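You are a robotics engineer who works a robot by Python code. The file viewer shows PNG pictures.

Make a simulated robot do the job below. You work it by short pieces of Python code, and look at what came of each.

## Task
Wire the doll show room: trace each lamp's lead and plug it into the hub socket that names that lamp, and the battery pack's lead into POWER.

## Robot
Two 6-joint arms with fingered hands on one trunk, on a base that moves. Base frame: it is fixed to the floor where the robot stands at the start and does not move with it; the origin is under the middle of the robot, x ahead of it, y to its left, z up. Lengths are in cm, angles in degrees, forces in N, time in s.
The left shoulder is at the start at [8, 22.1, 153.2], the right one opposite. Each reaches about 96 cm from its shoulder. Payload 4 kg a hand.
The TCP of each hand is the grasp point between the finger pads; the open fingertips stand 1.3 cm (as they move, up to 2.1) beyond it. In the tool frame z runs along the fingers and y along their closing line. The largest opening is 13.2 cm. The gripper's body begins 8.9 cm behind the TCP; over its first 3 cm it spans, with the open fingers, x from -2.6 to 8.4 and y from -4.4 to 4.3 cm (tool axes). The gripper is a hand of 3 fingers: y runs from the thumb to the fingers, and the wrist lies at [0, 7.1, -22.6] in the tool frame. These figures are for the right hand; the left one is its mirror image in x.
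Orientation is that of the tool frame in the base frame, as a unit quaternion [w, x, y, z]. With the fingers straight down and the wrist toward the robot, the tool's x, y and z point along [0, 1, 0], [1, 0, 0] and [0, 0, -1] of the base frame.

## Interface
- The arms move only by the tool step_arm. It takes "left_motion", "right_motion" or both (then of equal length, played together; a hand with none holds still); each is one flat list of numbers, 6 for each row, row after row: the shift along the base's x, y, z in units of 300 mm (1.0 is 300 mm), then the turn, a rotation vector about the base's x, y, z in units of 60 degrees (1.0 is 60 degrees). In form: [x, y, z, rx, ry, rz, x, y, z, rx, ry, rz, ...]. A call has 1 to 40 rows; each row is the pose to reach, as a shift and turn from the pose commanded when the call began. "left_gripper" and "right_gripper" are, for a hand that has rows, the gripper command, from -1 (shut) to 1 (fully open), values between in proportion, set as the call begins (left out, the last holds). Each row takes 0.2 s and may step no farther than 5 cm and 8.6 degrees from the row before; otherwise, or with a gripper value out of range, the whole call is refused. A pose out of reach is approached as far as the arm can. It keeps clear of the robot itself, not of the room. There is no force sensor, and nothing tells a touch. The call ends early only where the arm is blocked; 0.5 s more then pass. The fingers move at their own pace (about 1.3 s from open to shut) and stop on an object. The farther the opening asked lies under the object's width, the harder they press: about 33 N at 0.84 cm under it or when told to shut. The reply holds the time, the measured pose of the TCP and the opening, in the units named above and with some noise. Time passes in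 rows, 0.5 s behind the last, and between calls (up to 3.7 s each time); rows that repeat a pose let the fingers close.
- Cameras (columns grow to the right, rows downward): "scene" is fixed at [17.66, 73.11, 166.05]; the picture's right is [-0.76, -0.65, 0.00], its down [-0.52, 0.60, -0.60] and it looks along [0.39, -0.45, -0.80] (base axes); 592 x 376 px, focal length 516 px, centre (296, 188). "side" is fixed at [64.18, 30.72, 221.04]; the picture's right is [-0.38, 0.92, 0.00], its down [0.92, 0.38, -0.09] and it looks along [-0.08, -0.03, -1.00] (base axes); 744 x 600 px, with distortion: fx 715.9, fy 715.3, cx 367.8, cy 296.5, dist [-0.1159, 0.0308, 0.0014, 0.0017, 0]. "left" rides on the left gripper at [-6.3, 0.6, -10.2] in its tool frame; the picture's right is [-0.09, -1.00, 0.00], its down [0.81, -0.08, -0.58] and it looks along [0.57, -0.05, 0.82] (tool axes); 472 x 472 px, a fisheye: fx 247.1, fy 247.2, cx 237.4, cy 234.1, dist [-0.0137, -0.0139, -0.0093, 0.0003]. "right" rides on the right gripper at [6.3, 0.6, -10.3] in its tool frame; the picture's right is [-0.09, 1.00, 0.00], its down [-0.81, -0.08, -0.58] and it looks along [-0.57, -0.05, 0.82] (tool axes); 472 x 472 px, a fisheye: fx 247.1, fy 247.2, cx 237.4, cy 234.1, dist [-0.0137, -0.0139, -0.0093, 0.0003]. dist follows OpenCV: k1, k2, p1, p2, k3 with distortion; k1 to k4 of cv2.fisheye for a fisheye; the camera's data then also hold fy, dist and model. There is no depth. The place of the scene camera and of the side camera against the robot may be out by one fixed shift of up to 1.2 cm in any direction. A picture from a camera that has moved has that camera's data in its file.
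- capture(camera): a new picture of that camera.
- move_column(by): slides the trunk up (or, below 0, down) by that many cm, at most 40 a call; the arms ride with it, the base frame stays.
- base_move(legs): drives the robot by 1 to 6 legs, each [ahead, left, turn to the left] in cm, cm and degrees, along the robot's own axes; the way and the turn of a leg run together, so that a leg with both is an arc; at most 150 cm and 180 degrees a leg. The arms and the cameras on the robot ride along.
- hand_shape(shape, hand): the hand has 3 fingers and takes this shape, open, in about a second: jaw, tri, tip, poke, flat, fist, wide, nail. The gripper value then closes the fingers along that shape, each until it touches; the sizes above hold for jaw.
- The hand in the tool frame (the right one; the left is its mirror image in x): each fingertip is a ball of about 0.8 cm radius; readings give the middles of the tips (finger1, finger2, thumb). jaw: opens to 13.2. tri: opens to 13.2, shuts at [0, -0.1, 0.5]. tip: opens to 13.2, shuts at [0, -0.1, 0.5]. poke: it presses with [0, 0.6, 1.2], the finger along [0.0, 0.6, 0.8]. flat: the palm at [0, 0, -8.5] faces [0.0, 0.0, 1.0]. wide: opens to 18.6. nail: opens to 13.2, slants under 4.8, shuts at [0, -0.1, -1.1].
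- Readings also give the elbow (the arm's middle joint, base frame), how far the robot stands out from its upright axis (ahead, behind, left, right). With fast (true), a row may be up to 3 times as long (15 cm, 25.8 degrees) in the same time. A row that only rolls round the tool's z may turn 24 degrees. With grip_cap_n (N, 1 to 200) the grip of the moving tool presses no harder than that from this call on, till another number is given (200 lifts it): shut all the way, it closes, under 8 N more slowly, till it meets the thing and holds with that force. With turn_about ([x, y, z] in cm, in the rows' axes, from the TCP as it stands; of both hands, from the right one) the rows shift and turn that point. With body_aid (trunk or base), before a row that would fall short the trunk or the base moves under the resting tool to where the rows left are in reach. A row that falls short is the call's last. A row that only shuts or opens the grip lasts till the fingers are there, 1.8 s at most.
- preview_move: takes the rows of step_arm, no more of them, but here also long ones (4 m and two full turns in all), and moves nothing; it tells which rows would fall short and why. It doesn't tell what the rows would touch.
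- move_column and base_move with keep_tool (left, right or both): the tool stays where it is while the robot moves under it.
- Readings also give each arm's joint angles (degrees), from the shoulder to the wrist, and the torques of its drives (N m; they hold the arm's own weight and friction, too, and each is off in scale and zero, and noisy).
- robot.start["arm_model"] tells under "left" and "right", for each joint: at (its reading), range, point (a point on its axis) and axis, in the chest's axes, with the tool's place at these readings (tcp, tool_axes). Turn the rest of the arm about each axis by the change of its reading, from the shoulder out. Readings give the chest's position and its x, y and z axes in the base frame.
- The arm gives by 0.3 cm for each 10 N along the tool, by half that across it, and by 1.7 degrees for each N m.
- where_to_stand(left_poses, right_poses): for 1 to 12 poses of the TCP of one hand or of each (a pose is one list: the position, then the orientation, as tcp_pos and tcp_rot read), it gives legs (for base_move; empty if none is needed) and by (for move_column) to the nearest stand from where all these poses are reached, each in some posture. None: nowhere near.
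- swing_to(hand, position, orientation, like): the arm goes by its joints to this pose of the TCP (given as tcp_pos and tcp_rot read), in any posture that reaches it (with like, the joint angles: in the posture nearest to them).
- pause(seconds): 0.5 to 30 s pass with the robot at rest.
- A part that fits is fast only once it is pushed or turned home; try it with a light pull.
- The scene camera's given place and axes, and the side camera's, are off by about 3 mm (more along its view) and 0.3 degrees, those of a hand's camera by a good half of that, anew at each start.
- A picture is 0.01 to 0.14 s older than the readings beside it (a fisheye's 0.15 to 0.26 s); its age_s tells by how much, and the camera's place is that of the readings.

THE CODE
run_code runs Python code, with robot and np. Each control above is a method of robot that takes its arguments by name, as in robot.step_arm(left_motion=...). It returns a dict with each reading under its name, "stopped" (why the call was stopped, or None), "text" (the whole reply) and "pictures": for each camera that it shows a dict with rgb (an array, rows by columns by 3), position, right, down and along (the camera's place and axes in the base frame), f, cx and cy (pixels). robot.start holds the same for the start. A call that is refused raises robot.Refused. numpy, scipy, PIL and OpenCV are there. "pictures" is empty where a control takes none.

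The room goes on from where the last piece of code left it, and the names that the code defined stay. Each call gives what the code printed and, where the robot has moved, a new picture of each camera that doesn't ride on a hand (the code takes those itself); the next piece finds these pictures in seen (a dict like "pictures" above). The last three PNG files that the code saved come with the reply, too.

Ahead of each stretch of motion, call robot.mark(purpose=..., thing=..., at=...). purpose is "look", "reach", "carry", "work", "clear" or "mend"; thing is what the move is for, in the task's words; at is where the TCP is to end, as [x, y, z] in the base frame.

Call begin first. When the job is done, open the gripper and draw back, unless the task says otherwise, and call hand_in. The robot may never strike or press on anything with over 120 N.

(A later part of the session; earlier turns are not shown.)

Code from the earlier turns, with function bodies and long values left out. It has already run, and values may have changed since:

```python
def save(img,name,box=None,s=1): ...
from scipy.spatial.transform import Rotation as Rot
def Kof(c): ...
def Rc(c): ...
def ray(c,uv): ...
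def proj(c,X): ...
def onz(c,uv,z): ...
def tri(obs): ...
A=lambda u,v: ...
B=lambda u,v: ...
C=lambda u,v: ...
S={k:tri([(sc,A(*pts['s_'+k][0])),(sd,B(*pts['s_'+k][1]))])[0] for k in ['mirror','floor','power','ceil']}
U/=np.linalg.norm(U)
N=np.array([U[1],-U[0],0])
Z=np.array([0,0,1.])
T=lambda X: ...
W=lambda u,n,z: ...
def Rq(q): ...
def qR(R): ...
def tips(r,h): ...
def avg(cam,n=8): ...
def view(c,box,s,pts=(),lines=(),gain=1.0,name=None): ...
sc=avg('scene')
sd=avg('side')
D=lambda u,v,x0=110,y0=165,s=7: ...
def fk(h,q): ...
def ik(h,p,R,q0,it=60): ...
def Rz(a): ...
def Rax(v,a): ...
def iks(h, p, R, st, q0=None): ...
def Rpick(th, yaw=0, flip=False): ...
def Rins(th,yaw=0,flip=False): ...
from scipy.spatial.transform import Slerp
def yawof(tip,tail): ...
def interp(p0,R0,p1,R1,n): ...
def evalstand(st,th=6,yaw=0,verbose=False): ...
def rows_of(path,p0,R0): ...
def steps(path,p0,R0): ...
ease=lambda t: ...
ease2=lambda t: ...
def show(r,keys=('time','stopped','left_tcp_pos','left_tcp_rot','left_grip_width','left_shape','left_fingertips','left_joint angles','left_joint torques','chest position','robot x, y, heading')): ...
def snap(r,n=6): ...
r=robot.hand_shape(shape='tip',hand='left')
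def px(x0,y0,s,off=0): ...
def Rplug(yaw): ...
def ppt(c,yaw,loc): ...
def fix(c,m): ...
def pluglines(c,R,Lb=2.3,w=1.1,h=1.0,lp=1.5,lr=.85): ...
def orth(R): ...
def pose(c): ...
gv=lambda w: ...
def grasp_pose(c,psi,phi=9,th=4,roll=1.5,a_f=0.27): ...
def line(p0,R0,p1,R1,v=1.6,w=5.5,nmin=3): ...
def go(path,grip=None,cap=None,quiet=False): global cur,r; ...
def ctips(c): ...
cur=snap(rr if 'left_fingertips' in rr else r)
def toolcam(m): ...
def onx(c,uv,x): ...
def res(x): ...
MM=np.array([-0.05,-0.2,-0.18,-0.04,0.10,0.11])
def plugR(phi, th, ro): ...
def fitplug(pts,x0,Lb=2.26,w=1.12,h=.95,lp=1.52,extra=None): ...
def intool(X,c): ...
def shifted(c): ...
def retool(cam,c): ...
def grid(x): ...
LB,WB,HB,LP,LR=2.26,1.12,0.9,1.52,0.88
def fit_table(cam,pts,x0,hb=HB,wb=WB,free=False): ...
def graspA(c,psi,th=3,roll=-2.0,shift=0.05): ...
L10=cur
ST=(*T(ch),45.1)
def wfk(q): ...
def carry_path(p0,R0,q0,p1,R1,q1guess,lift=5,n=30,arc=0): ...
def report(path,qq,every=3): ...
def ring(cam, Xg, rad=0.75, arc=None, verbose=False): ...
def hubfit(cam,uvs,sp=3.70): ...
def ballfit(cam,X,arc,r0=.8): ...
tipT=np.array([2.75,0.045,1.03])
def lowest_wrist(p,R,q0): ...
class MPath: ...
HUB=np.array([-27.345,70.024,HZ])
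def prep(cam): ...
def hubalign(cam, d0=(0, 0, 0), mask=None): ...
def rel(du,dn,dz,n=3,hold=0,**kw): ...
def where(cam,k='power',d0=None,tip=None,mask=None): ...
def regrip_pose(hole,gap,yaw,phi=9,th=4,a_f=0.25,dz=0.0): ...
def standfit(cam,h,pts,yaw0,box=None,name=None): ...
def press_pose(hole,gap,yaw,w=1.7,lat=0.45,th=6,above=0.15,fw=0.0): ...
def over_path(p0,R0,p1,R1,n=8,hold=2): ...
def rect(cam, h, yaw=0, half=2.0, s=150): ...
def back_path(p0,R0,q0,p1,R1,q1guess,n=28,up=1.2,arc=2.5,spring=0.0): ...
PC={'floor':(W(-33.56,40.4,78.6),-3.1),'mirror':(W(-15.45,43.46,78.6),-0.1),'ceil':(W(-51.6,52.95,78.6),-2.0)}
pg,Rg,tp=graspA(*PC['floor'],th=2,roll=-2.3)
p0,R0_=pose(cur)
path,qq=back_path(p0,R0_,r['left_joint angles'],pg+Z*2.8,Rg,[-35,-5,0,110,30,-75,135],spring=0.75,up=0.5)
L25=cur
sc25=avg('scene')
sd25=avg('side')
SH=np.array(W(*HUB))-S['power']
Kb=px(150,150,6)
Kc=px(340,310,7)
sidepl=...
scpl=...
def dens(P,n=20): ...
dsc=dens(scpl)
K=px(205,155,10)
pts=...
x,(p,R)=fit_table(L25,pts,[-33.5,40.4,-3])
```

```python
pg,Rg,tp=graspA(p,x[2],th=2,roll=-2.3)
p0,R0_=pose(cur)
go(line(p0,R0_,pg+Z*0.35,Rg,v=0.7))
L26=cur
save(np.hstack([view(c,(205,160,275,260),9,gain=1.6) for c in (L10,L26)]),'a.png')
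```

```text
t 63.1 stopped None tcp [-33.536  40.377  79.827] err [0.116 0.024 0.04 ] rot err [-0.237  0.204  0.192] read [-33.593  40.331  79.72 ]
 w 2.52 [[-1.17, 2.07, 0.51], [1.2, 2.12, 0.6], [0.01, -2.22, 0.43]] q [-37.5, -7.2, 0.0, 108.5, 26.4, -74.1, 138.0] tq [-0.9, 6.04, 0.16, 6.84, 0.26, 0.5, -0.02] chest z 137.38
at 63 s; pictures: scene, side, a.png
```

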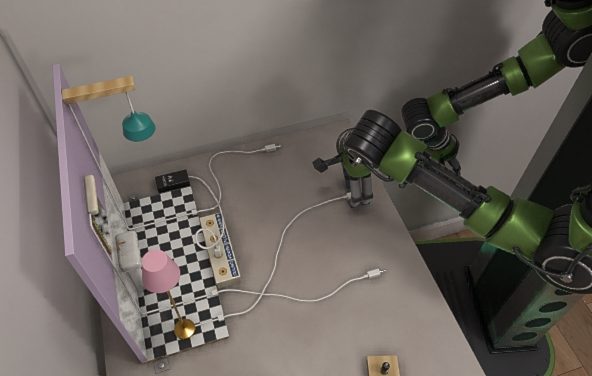

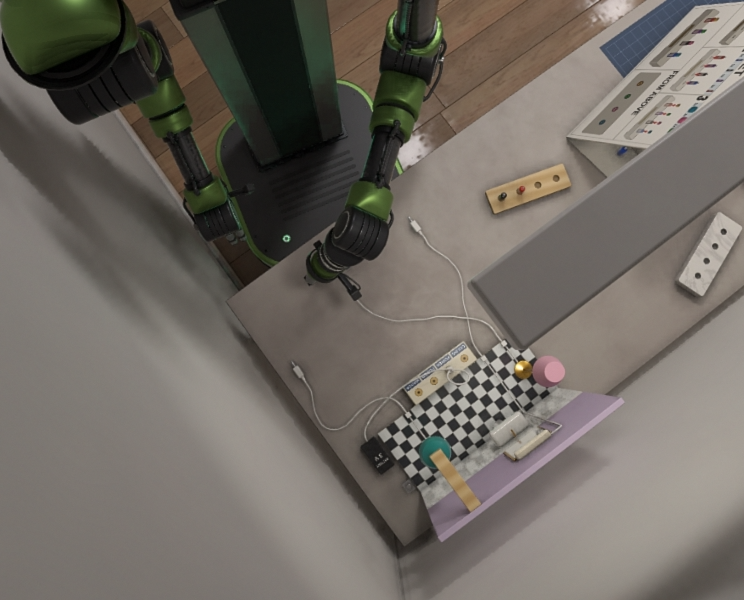

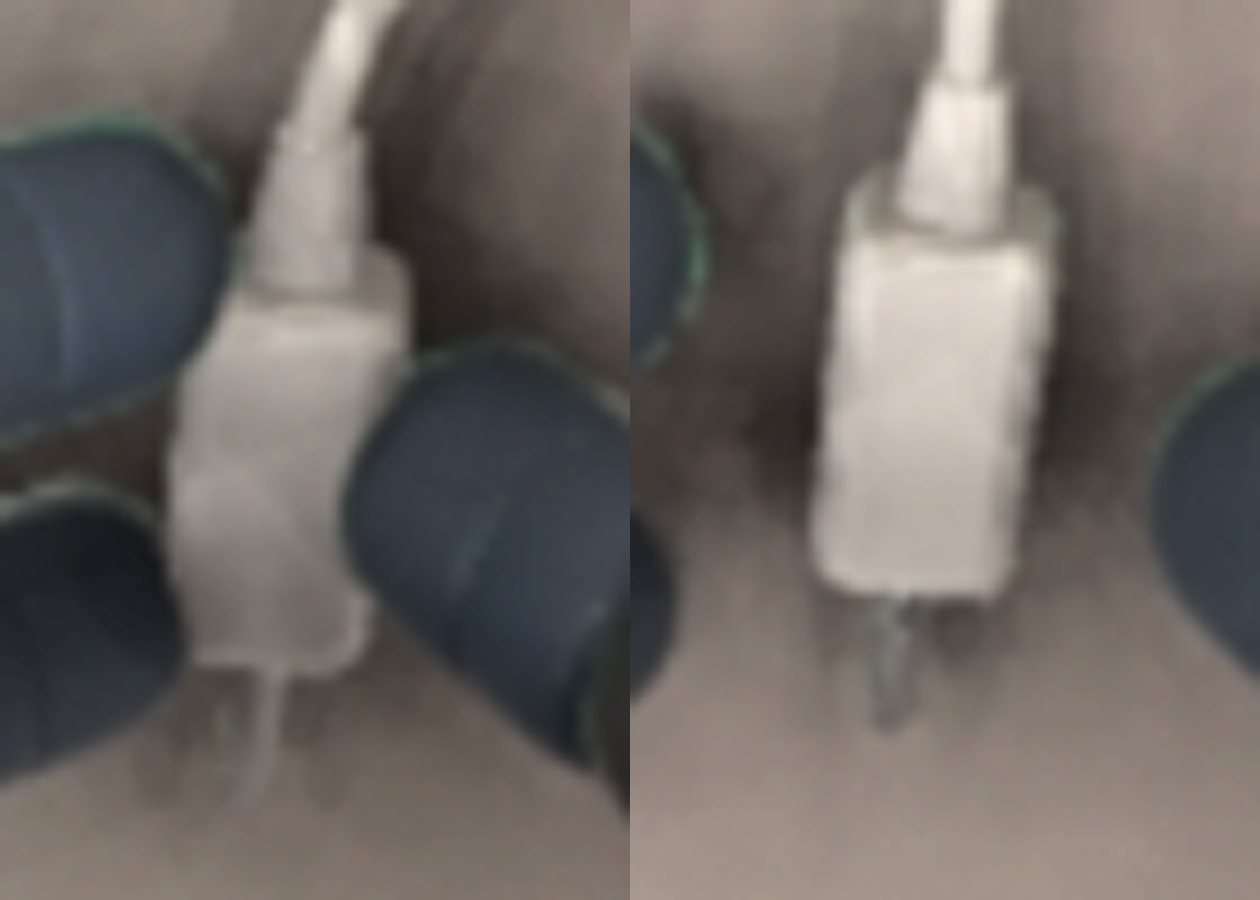

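```python
rel(-0.1,0.14,-0.40,n=2)
L27=cur
p0,R0_=pose(cur)
go([(p0,R0_)]*5,grip=-1,cap=15)
L28=cur
save(np.hstack([view(c,(205,160,275,260),7,gain=1.6) for c in (L10,L27,L28)]),'a.png')
```

```text
t 64.0 stopped None tcp [-33.682  40.482  79.583] err [-0.046 -0.035  0.155] rot err [-0.028 -0.282  0.006] read [-33.742  40.49   79.49 ]
 w 2.57 [[-1.17, 2.07, 0.51], [1.2, 2.12, 0.6], [-0.05, -2.13, 0.41]] q [-37.4, -7.1, 0.0, 107.8, 26.6, -73.5, 137.6] tq [-0.24, 5.3, -0.2, 5.55, 0.01, 0.46, -0.09] chest z 137.38
t 66.0 stopped None tcp [-33.591  40.44   79.516] err [ 0.091 -0.042 -0.066] rot err [-0.003  0.217 -0.022] read [-33.65   40.411  79.35 ]
 w 0.85 [[-1.13, 1.1, 0.45], [1.17, 0.98, 0.43], [-0.04, -1.31, 0.31]] q [-37.4, -7.1, 0.0, 107.7, 26.6, -73.5, 137.7] tq [-0.88, 5.08, 0.13, 5.74, 0.18, 0.1, 0.09] chest z 137.38
at 66 s; pictures: scene, side, a.png
```

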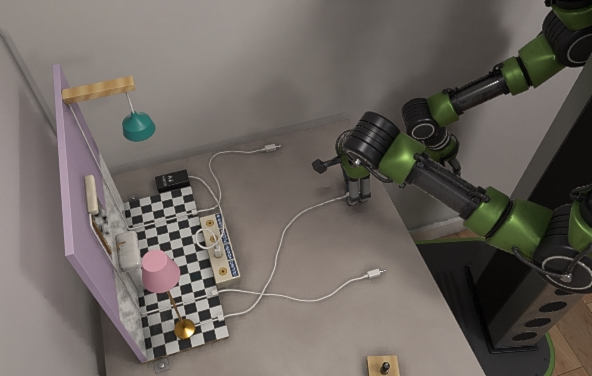

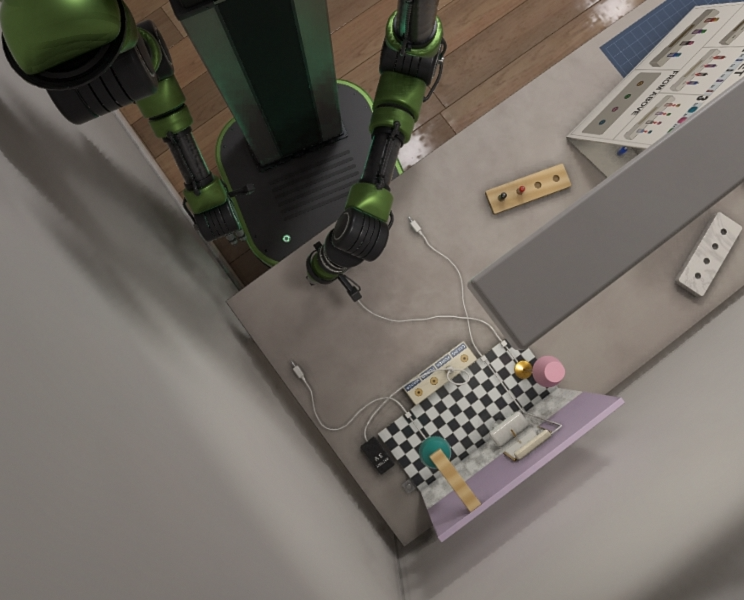

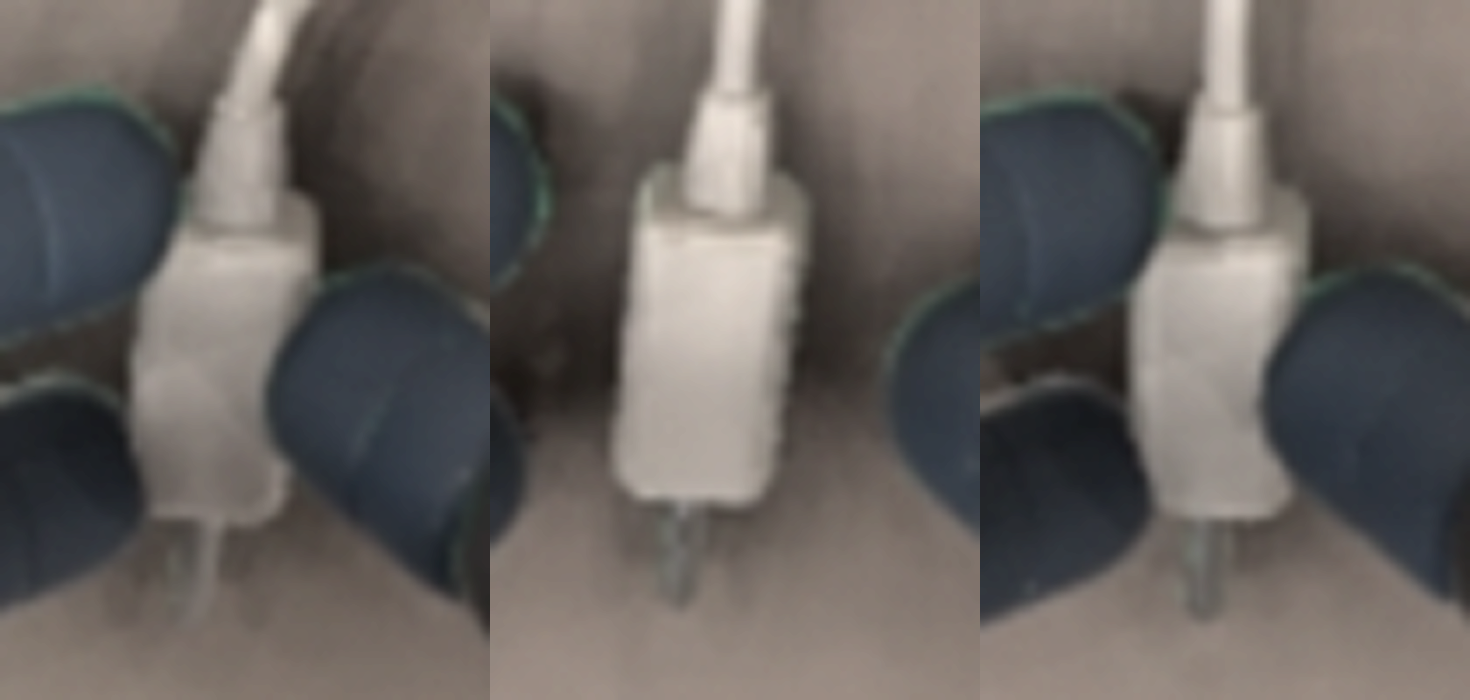

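```python
HOLE={k:W(*(HUB+[0.03,0.15,-0.07]))+U*3.7*i for k,i in {'mirror':-2,'floor':-1,'power':0,'ceil':1}.items()}
ST=(*T(np.array(r['chest position'])),45.1)
def phiR(R,phi): return R@Rax([0,0,1],phi)     # stands a plug upright that lies at yaw phi in the hand
for yaw in (-5,-7,-9):
  for k in('floor','mirror'):
    Ri=phiR(Rins(6.5,yaw),3);print(k,yaw,lowest_wrist(HOLE[k]-Z*.85-Ri@tipT,Ri,[-20,0,0,70,140,-20,-50]))
p0,R0_=pose(cur)
Rh=phiR(Rins(6.5,-8),3);ph=HOLE['floor']+Z*3.4-N*0.8-Rh@tipT
path,qq=carry_path(p0,R0_,r['left_joint angles'],ph,Rh,[-20,-3,0,78,130,-18,-45],lift=5,n=30,arc=1.5)
report(path,qq);print(steps(path,p0,R0_))
print(robot.preview_move(left_motion=rows_of(path,p0,R0_))['text'])
```

```text
floor -5 (array([-23.276,  46.448,  79.83 ]), array([-23.,  -1.,  72., 146., -14., -55.]))
mirror -5 (array([-28.079,  45.357,  80.59 ]), array([-28.,   3.,  68., 164., -13., -73.]))
floor -7 (array([-21.876,  47.426,  79.615]), array([-22.,  -1.,  73., 135., -16., -46.]))
mirror -7 (array([-26.498,  46.351,  80.02 ]), array([-27.,   2.,  68., 151., -14., -61.]))
floor -9 (array([-20.673,  48.352,  79.562]), array([-21.,  -2.,  73., 127., -19., -39.]))
mirror -9 (array([-25.061,  47.396,  79.706]), array([-26.,   2.,  69., 140., -16., -51.]))
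0 [-33.6  40.4  80.5] [-37.  -7. 109.  27. -75. 138.] wrist [-27.4  41.7 103.4]
3 [-33.5  41.3  83.2] [-35.  -7. 113.  29. -78. 135.] wrist [-26.4  42.2 105.8]
6 [-33.3  43.6  85.3] [-30.  -8. 116.  37. -78. 122.] wrist [-23.4  43.6 106.8]
9 [-33.   46.7  85.9] [-23. -11. 116.  47. -75. 102.] wrist [-19.6  44.9 105.4]
12 [-32.7  50.3  86.6] [-16. -13. 114.  58. -70.  81.] wrist [-16.   45.8 102.7]
15 [-32.4  54.3  87.1] [-12. -15. 109.  69. -62.  58.] wrist [-13.8  46.   99.2]
18 [-32.   58.2  87.2] [-12. -15. 103.  79. -51.  37.] wrist [-13.6  45.8  95.5]
21 [-31.7  61.9  87.2] [-15. -13.  97.  88. -38.  18.] wrist [-15.3  45.7  92.6]
24 [-31.4  65.1  86.9] [-19. -10.  91.  97. -26.   2.] wrist [-17.7  46.2  90.8]
27 [-31.2  67.6  86.7] [-21.  -7.  86. 104. -17. -11.] wrist [-20.   46.9  89.8]
29 [-31.1  68.6  86.6] [-22.  -5.  84. 107. -13. -17.] wrist [-21.   47.4  89.6]
max dq [2.42  1.13  2.174 3.772 4.398 7.472]
(np.float64(1.336380125550676), np.float64(5.210032131288794))
every row is in reach
left fingertips at the last pose, as now bent (base frame): [[61.7, 44.0, 87.7], [61.5, 43.8, 85.3], [63.3, 42.2, 86.4]]
at 66 s; pictures: scene, side
```

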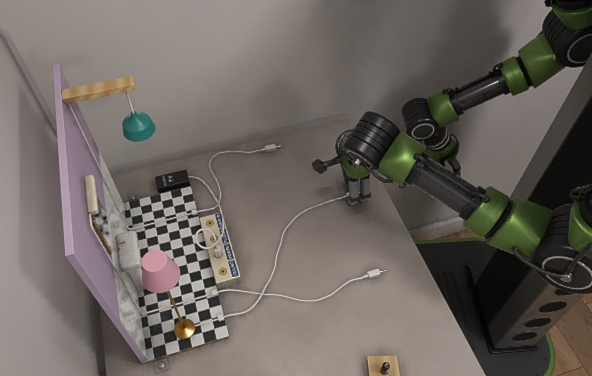

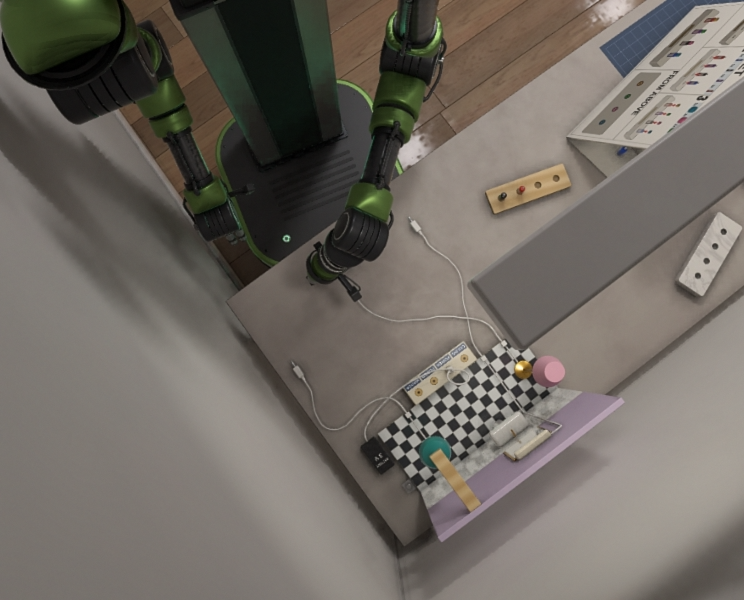

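```python
robot.mark(purpose='carry',thing="floor lamp's plug to the FLOOR socket",at=[float(v) for v in HOLE['floor']+Z*2])
go(path)
L29=cur
view(cur,(0,0,472,472),2,gain=1.2,name='a.png')
view(cur,(215,165,265,260),10,gain=1.5,name='b.png')
view(avg('scene'),(150,150,330,330),6,gain=1.4,name='c.png')
```

```text
t 72.6 stopped None tcp [-31.171  68.747  86.59 ] err [-0.068  0.105 -0.052] rot err [0.14  0.061 0.242] read [-31.077  68.731  86.33 ]
 w 0.84 [[-1.13, 1.1, 0.45], [1.17, 0.98, 0.43], [-0.04, -1.31, 0.31]] q [-22.6, -5.1, 0.0, 84.1, 109.1, -12.0, -19.2] tq [-1.12, 8.48, -0.15, 6.82, 0.15, -0.23, -0.19] chest z 137.38
at 73 s; pictures: scene, side, a.png, b.png, c.png
```

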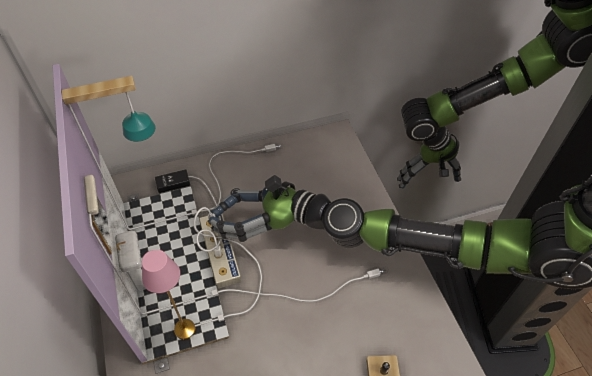

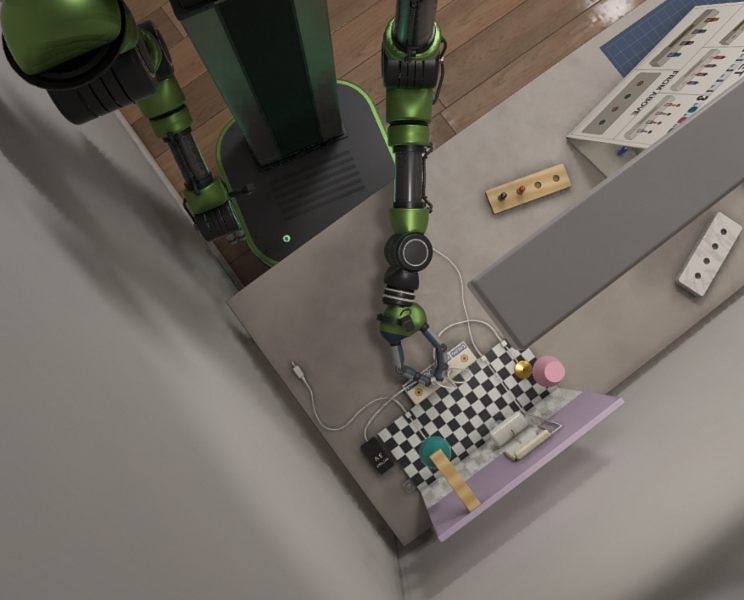

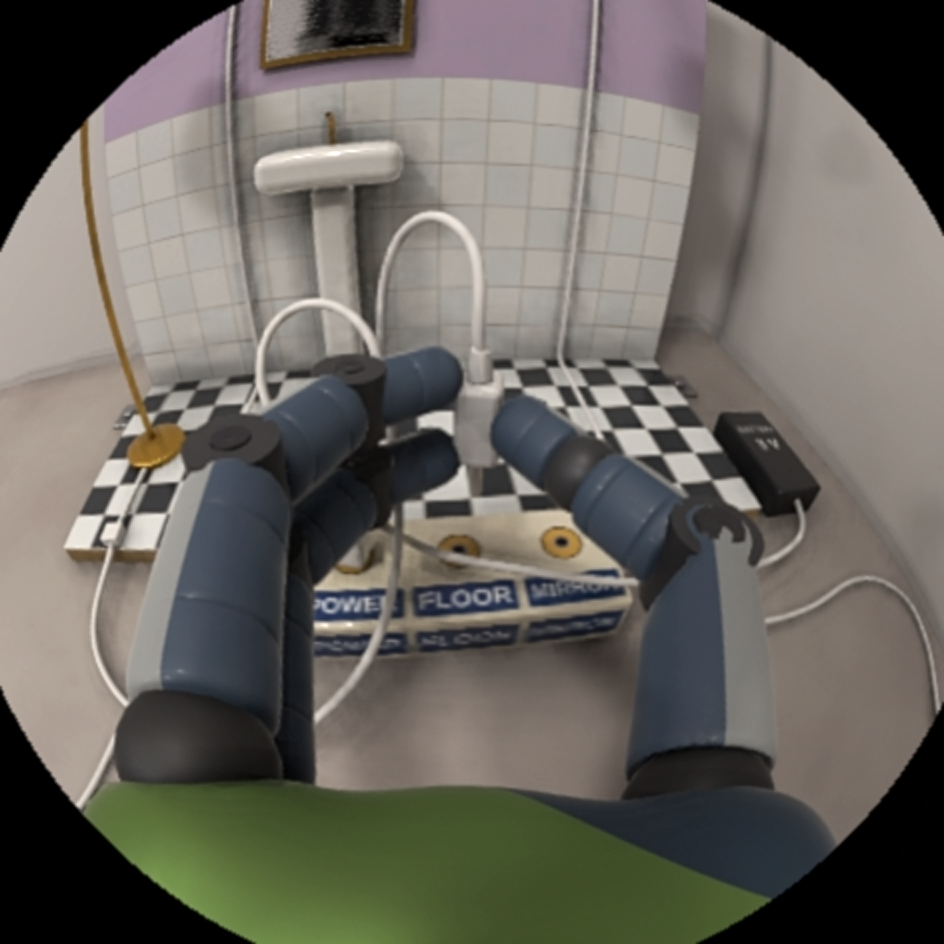

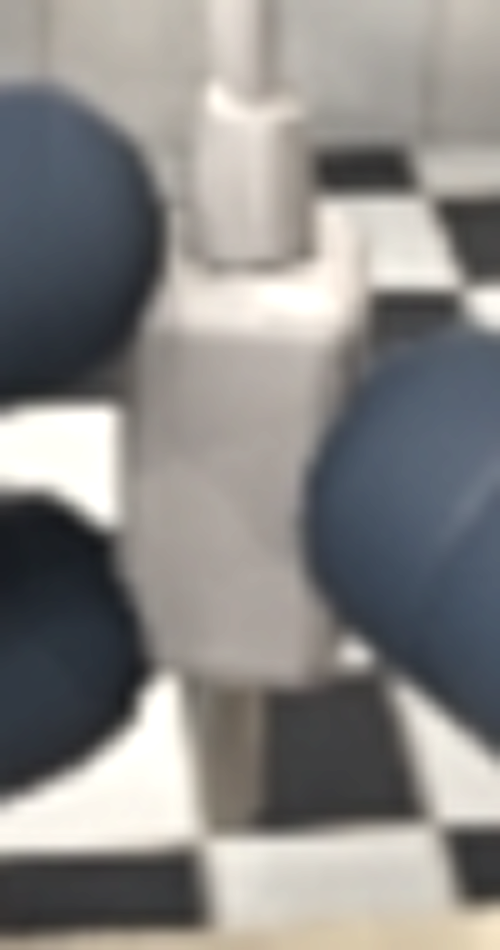

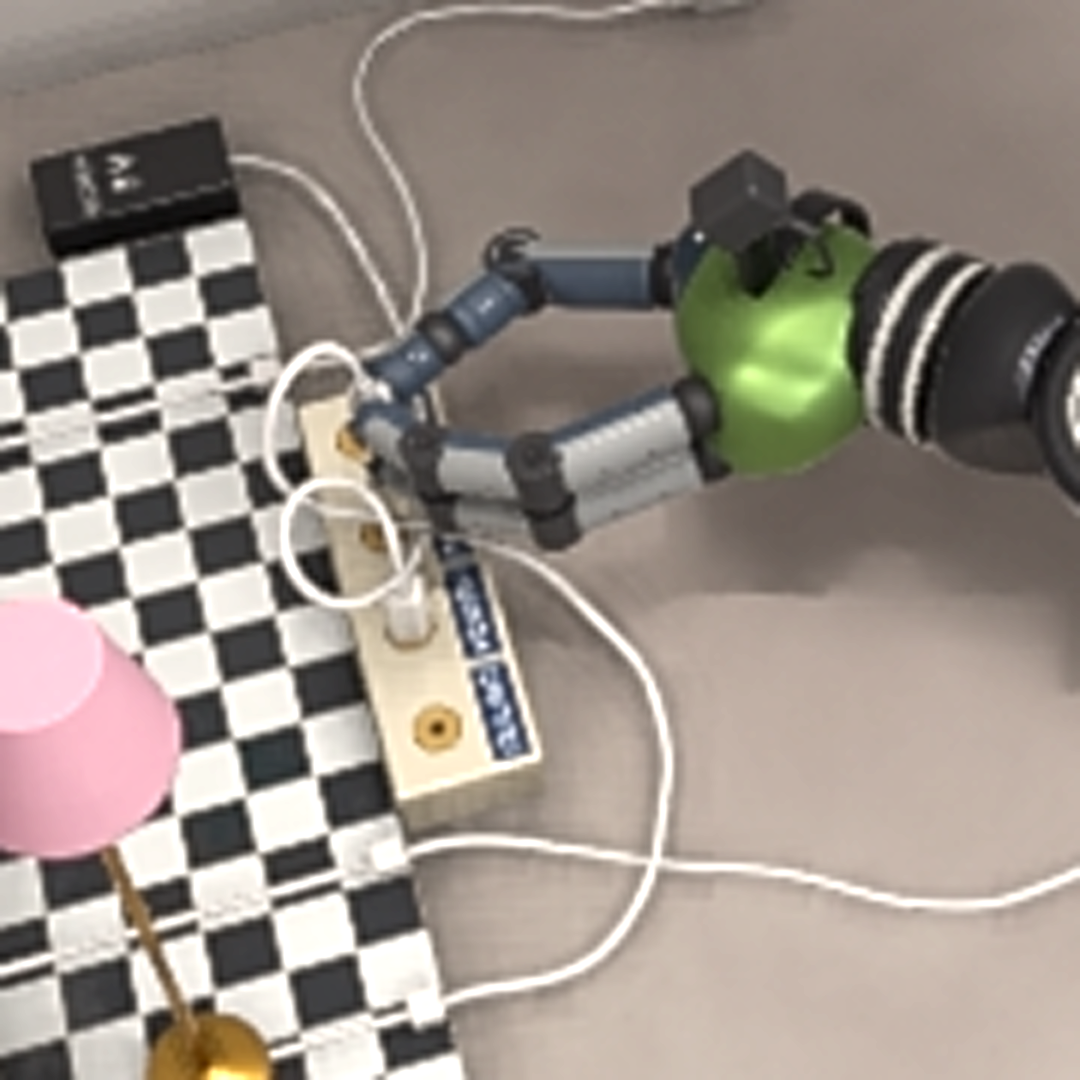

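```python
K=px(215,165,10)
pl=[((LB/2+LP,0,0),K(233,850)),((LB/2,0,HB/2),K(238,686)),((-LB/2,0,HB/2),K(243,332)),((-LB/2-LR,0,0),K(255,100)),((-LB/2,-WB/2,HB/2),K(358,335)),((LB/2,-WB/2,HB/2),K(335,688))]
x,sd_,fu=fitplug(pl,[0,0,.9,0,2,0],extra=lambda x,R:[(x[4]-2)/1.5*.5,(x[2]-.92)/.12*.5]);print(x,fu.round(1))
tipT=x[:3]+plugR(*x[3:])@[LB/2+LP,0,0];print(tipT)
e,d=where(cur,'floor',d0=(0.03,0.15,-0.07))
h=W(*(HUB+d))
view(fix(cur,MM),(150,235,320,335),7,pts=[h+U*3.7*i for i in(-2,-1,0)],gain=1.3,name='a.png')
```

```text
[ 0.122 -0.089  0.915  4.214  3.813  4.451] [ 0.  -0.5 -0.5  0.4 -0.  -1.2 -0.1  1.4  0.2 -0.8  0.4  0.8  0.6 -0. ]
[ 2.759 -0.283  1.091]
align [0.032 0.184 0.036] 12960 rms 0.098 of 0.202
tip-hole [-0.392 -0.712  3.21 ] tip px [237.889 249.08 ] hole px [229.079 274.885]
at 73 s; pictures: a.png
```

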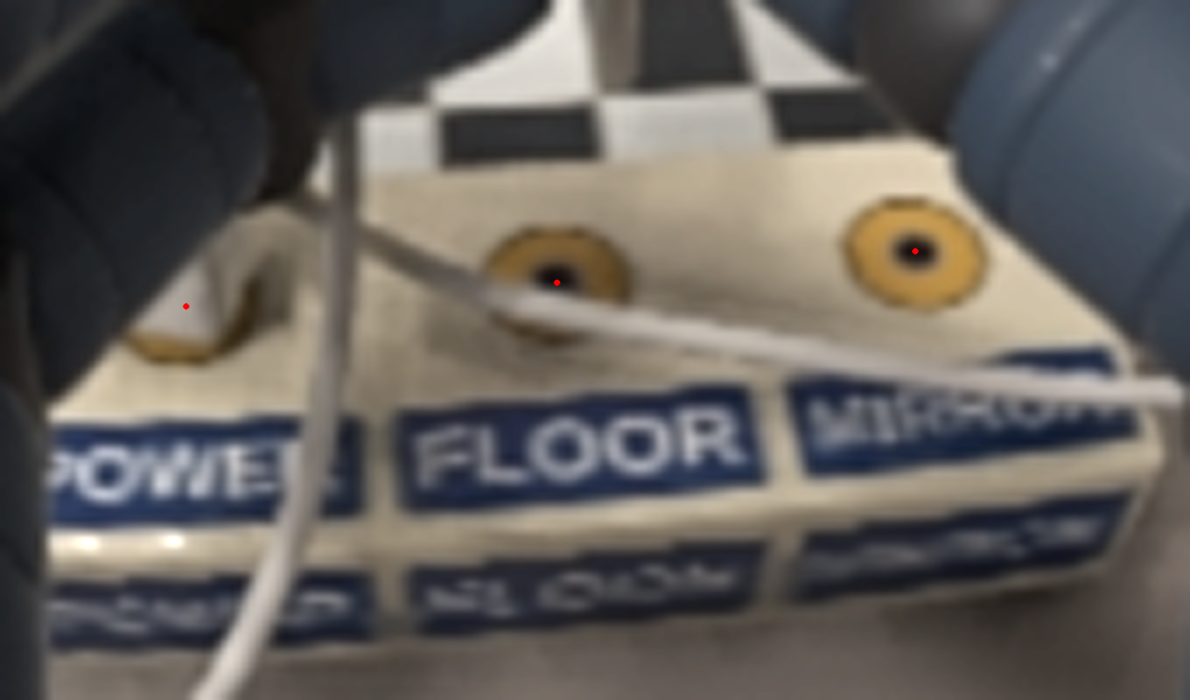

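```python
def approach(k,d,Ri,height,n=7):
    idx={'mirror':-2,'floor':-1,'power':0,'ceil':1}
    h=W(*(HUB+d))+U*3.7*idx[k];p0,R0_=pose(cur);t0=p0+R0_@tipT;t1=h+Z*height
    sl=Slerp([0,1],Rot.from_matrix([R0_,Ri]));path=[]
    for t in np.linspace(0,1,n+1)[1:]:
        sx=ease2(min(1,t/0.6));sz=ease(t);R=sl(sx).as_matrix()
        path.append((t0+(t1-t0)*[sx,sx,sz]-R@tipT,R))
    return go(path+[path[-1]])
approach('floor',d,phiR(Rins(6.5,-7),4),0.5)
L30=cur;e,d=where(cur,'floor',d0=d)
view(cur,(170,165,300,305),7,gain=1.4,name='a.png')
view(avg('scene'),(170,180,280,300),8,gain=1.4,name='c.png')
```

```text
t 74.4 stopped None tcp [-30.843  69.289  83.903] err [-0.013 -0.165  0.019] rot err [-0.132  0.059 -0.094] read [-30.886  69.339  83.84 ]
 w 0.83 [[-1.13, 1.1, 0.45], [1.17, 0.98, 0.43], [-0.04, -1.31, 0.31]] q [-21.9, -3.2, 0.0, 77.7, 123.5, -13.8, -34.6] tq [1.21, 7.13, 0.15, 6.75, 0.07, -0.05, 0.03] chest z 137.37
align [ 0.073  0.178 -0.031] 7593 rms 0.157 of 0.232
tip-hole [-0.056 -0.167  0.584] tip px [237.889 249.08 ] hole px [236.377 254.014]
at 74 s; pictures: scene, side, a.png, c.png
```

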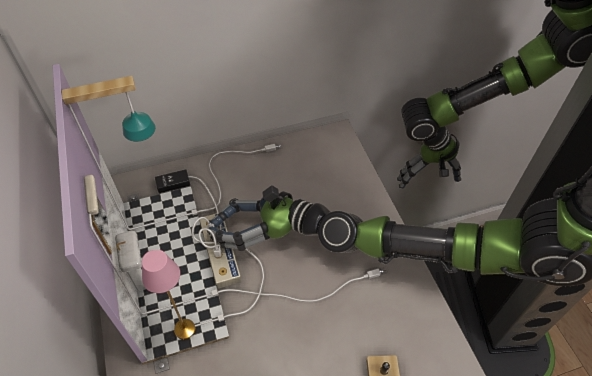

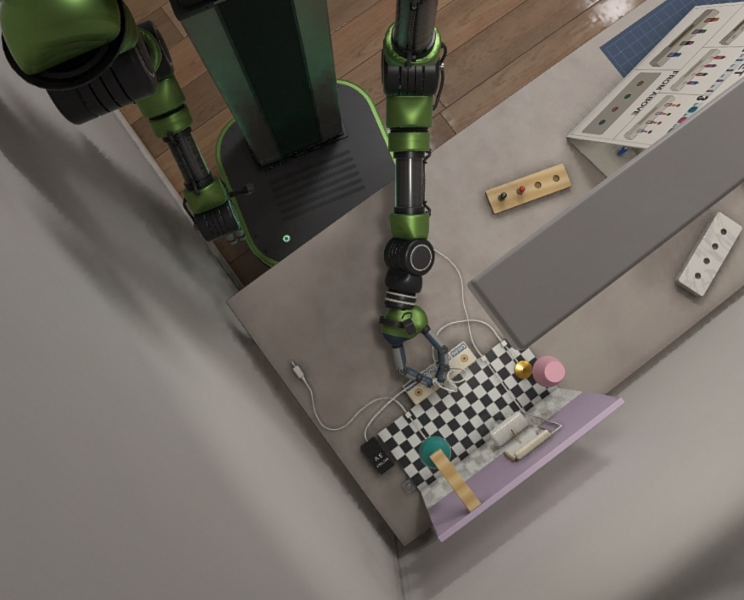

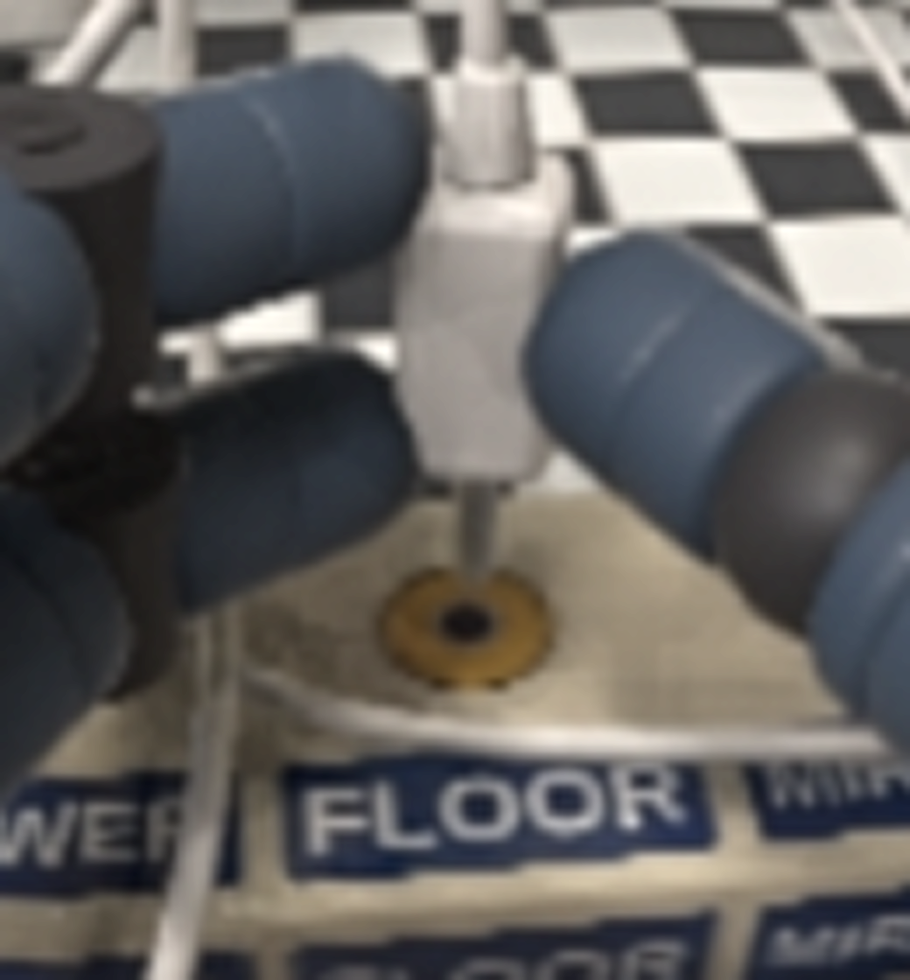

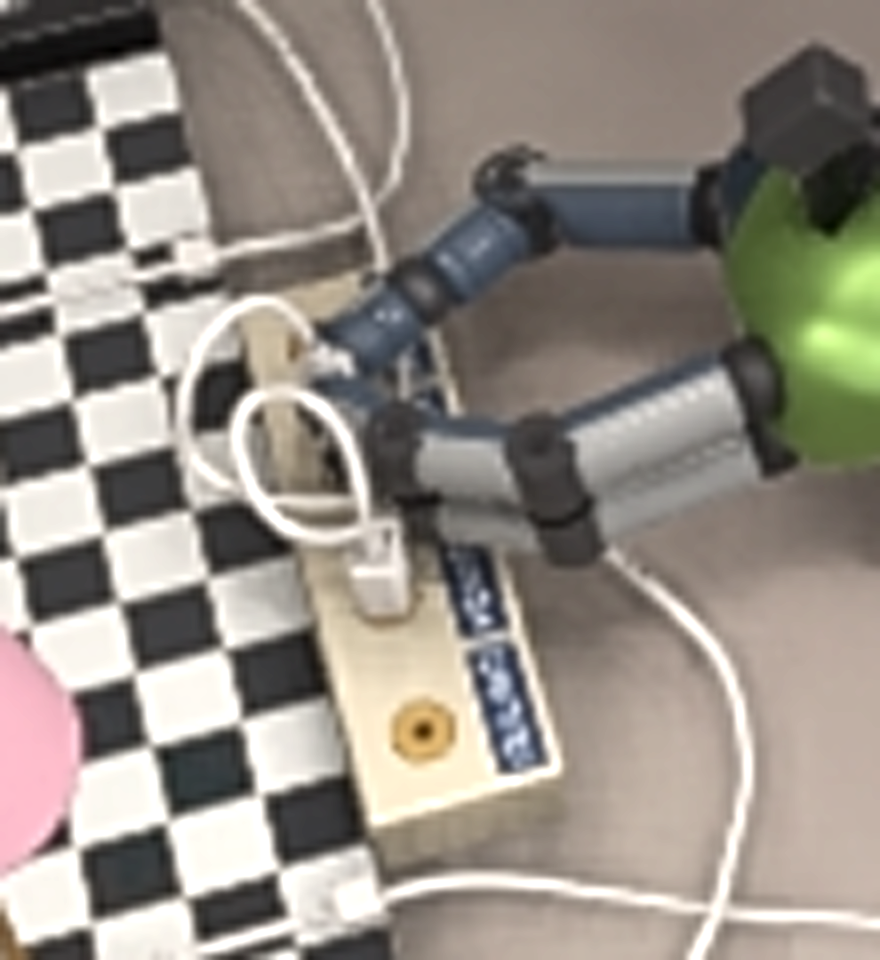

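```python
def insert(e,depth,n=8,bias=(0.0,-0.02)):
    p0,R0_=pose(cur);dv=np.array([bias[0]-e[0],bias[1]-e[1],-e[2]-depth]);path=[]
    for t in np.linspace(0,1,n+1)[1:]:
        sx=min(1,t/0.25);path.append((p0+W(dv[0]*sx,dv[1]*sx,dv[2]*(0.6*t+0.4*ease(t))),R0_))
    return go(path+[path[-1]])
robot.mark(purpose='work',thing="floor lamp's plug into the FLOOR socket",at=[float(v) for v in pose(cur)[0]-Z*1.4])
insert(e,0.55)
L31=cur;e,d=where(cur,'floor',d0=d)
view(cur,(170,165,300,305),7,gain=1.4,name='a.png')
```

```text
t 76.4 stopped None tcp [-30.789  69.511  82.771] err [-0.002  0.075  0.002] rot err [0.022 0.043 0.049] read [-30.76  69.45  82.8 ]
 w 0.83 [[-1.13, 1.1, 0.45], [1.17, 0.98, 0.43], [-0.04, -1.31, 0.31]] q [-21.8, -2.4, 0.0, 75.0, 129.4, -14.9, -40.8] tq [1.99, 6.3, 0.14, 5.27, 0.42, 0.3, 0.15] chest z 137.39
align [ 0.089  0.297 -0.209] 4870 rms 0.153 of 0.265
tip-hole [-0.015 -0.064 -0.369] tip px [237.889 249.08 ] hole px [237.644 243.786]
at 76 s; pictures: scene, side, a.png
```

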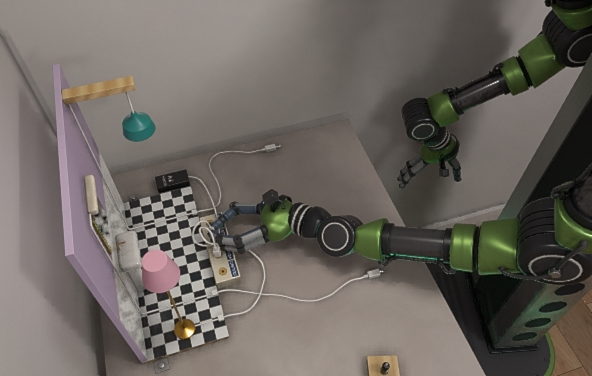

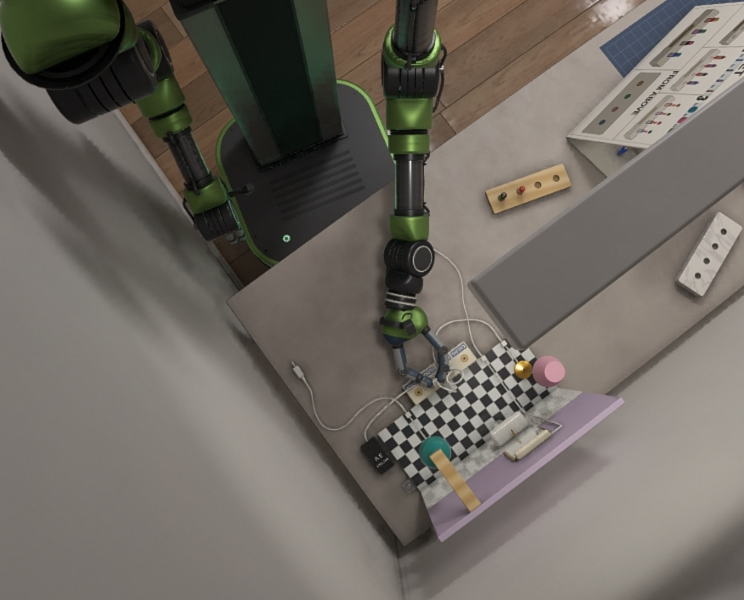

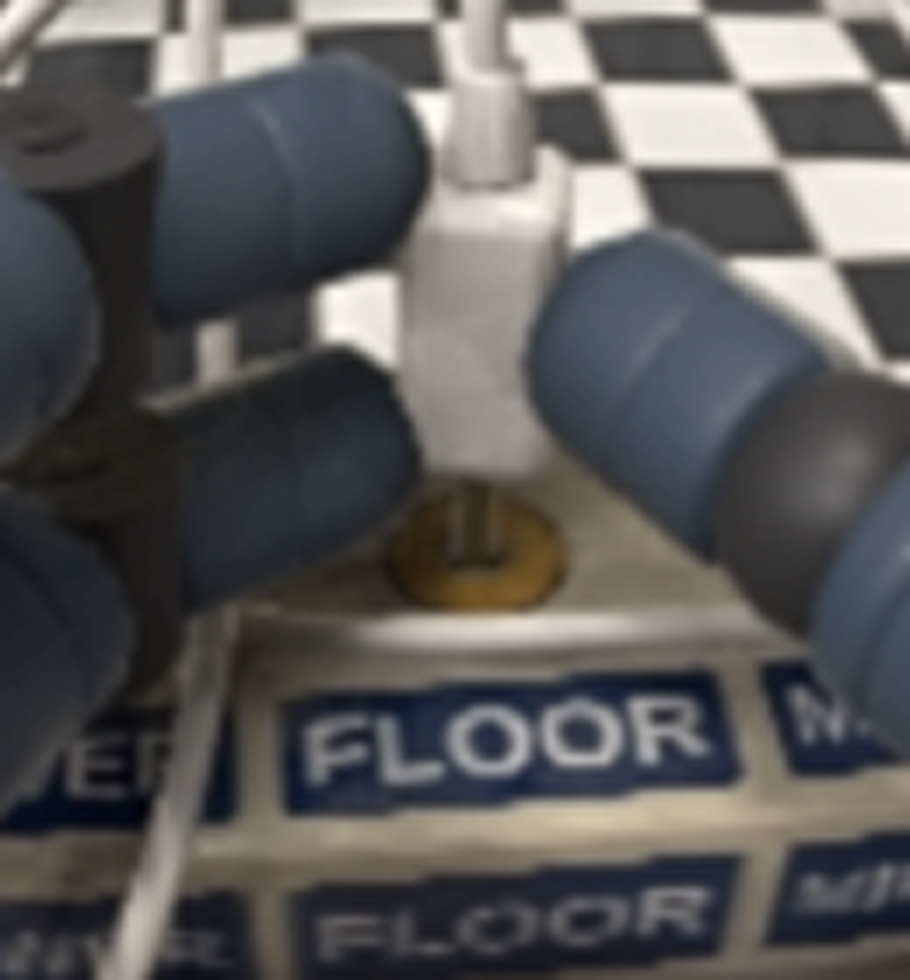

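```python
rel(0,0,-0.48,n=3,hold=1)
L32=cur;e,d=where(cur,'floor',d0=d)
view(cur,(170,165,300,305),7,gain=1.4,name='a.png')
view(avg('scene'),(170,180,280,300),8,gain=1.4,name='c.png')
```

```text
t 77.3 stopped None tcp [-30.916  69.543  82.547] err [-0.127  0.033  0.256] rot err [ 0.243 -0.05   0.01 ] read [-30.791  69.399  82.46 ]
 w 0.83 [[-1.13, 1.1, 0.45], [1.17, 0.98, 0.43], [-0.04, -1.31, 0.31]] q [-21.9, -2.1, 0.0, 74.0, 131.8, -15.4, -43.3] tq [0.93, 6.6, 0.16, 3.8, 0.51, 0.63, 0.43] chest z 137.39
align [-0.03   0.294 -0.141] 4106 rms 0.152 of 0.274
tip-hole [-0.018 -0.017 -0.658] tip px [237.889 249.08 ] hole px [237.797 240.658]
at 77 s; pictures: scene, side, a.png, c.png
```

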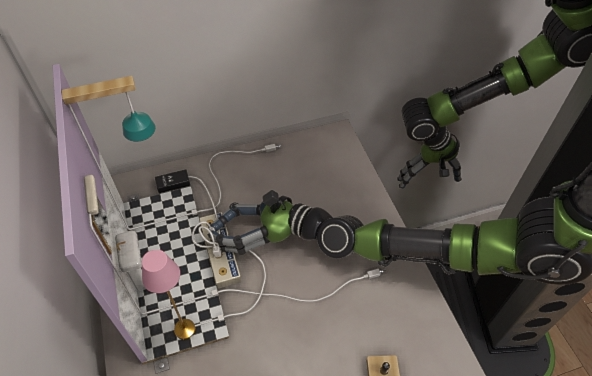

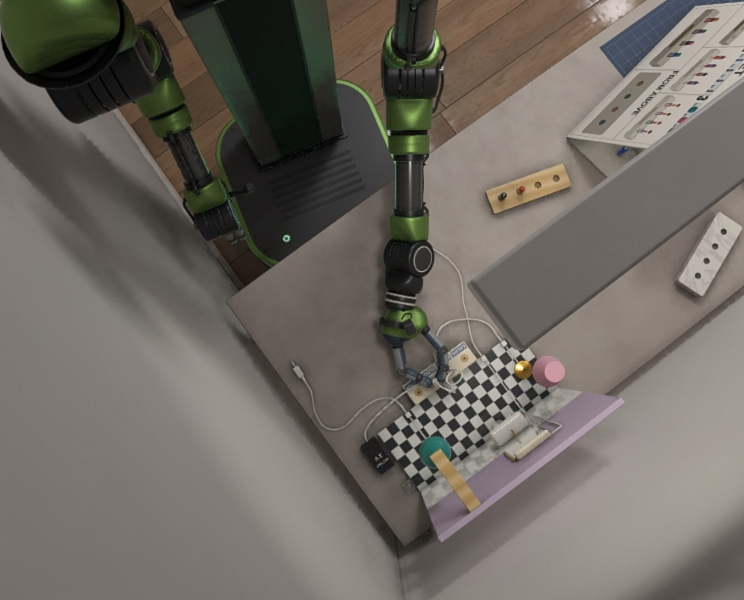

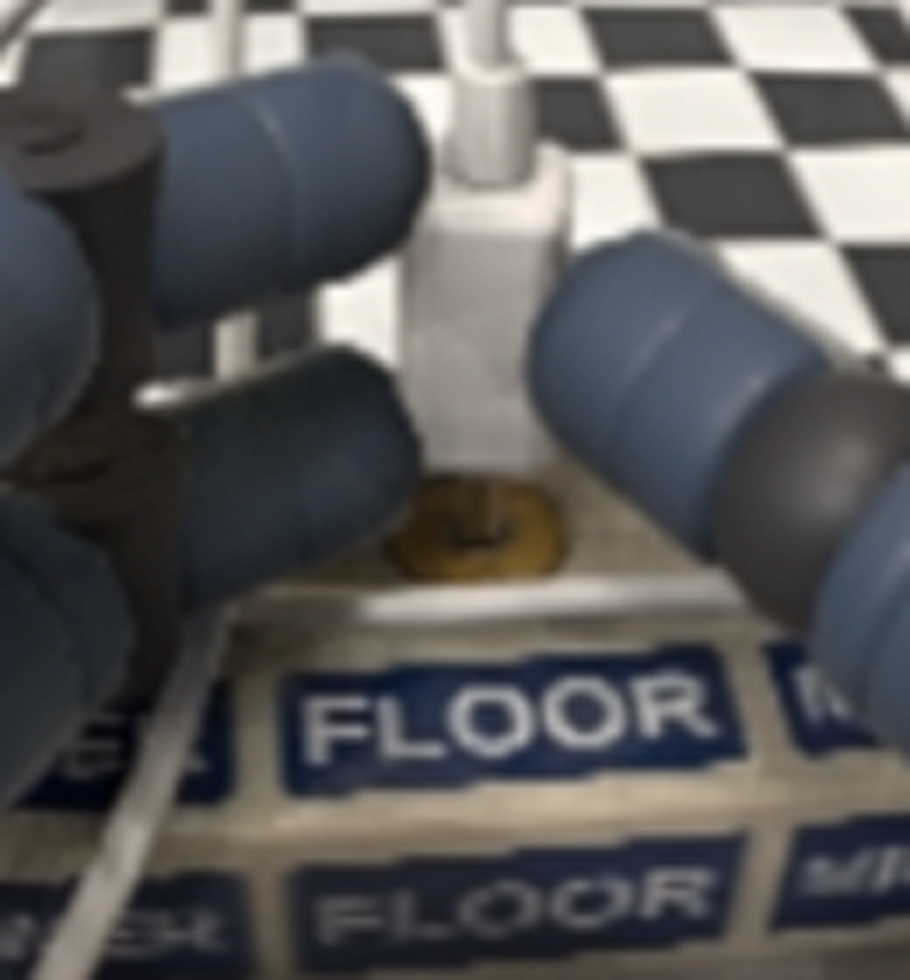

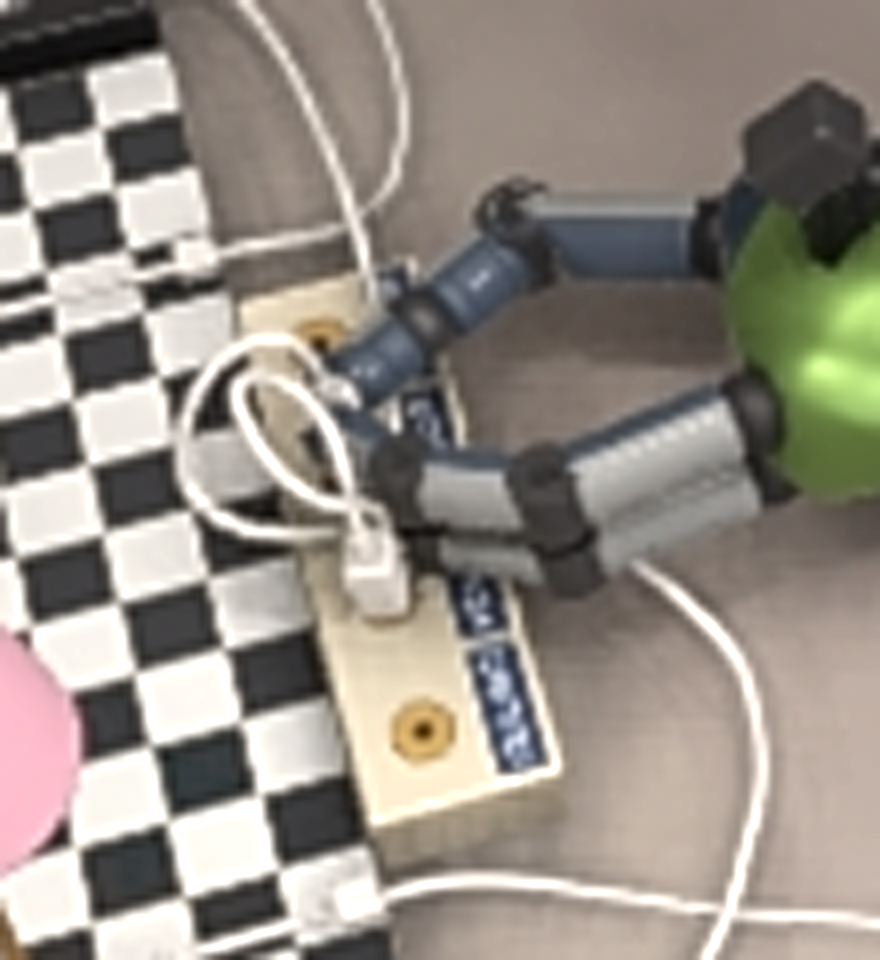

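```python
def hole_of(k,d): return W(*(HUB+d))+U*3.7*{'mirror':-2,'floor':-1,'power':0,'ceil':1}[k]
p0,R0_=pose(cur)
p1,R1=press_pose(hole_of('floor',d),0.84,-7,w=1.5,lat=0.5,th=6.5,above=0.2)
R1=R0_;p1=hole_of('floor',d)+Z*(0.84+LB+0.8+0.2)+Rz(-7)@U*0.5-R1@np.array([1.2,1.55,0.54])+Z*0.25
print(T(p1-p0))
go(over_path(p0,R0_,p1,R1),grip=gv(1.5))
L33=cur;e,d=where(cur,'floor',d0=d)
print('tips rel hole',[T(t-hole_of('floor',d)) for t in ctips(cur)])
view(cur,(150,165,300,315),6,gain=1.4,name='a.png')
view(avg('scene'),(170,180,280,300),8,gain=1.4,name='c.png')
```

```text
[-1.233  0.224  3.27 ]
t 80.3 stopped None tcp [-31.984  69.795  85.34 ] err [ 0.164  0.027 -0.478] rot err [-0.112  0.126 -0.011] read [-31.775  69.723  85.41 ]
 w 1.52 [[-1.23, 1.6, 0.49], [1.21, 1.65, 0.63], [-0.02, -1.59, 0.42]] q [-23.0, -2.6, 0.0, 80.0, 115.3, -11.4, -26.1] tq [-0.73, 9.16, 0.07, 7.04, -0.08, -0.54, -0.08] chest z 137.38
align [-0.052  0.182 -0.13 ] 11193 rms 0.12 of 0.202
tip-hole [-1.063  0.339  2.121] tip px [237.889 249.08 ] hole px [221.157 277.639]
tips rel hole [array([0.529, 0.409, 6.278]), array([0.772, 0.298, 3.848]), array([-2.512, -0.202,  4.857])]
at 80 s; pictures: scene, side, a.png, c.png
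```

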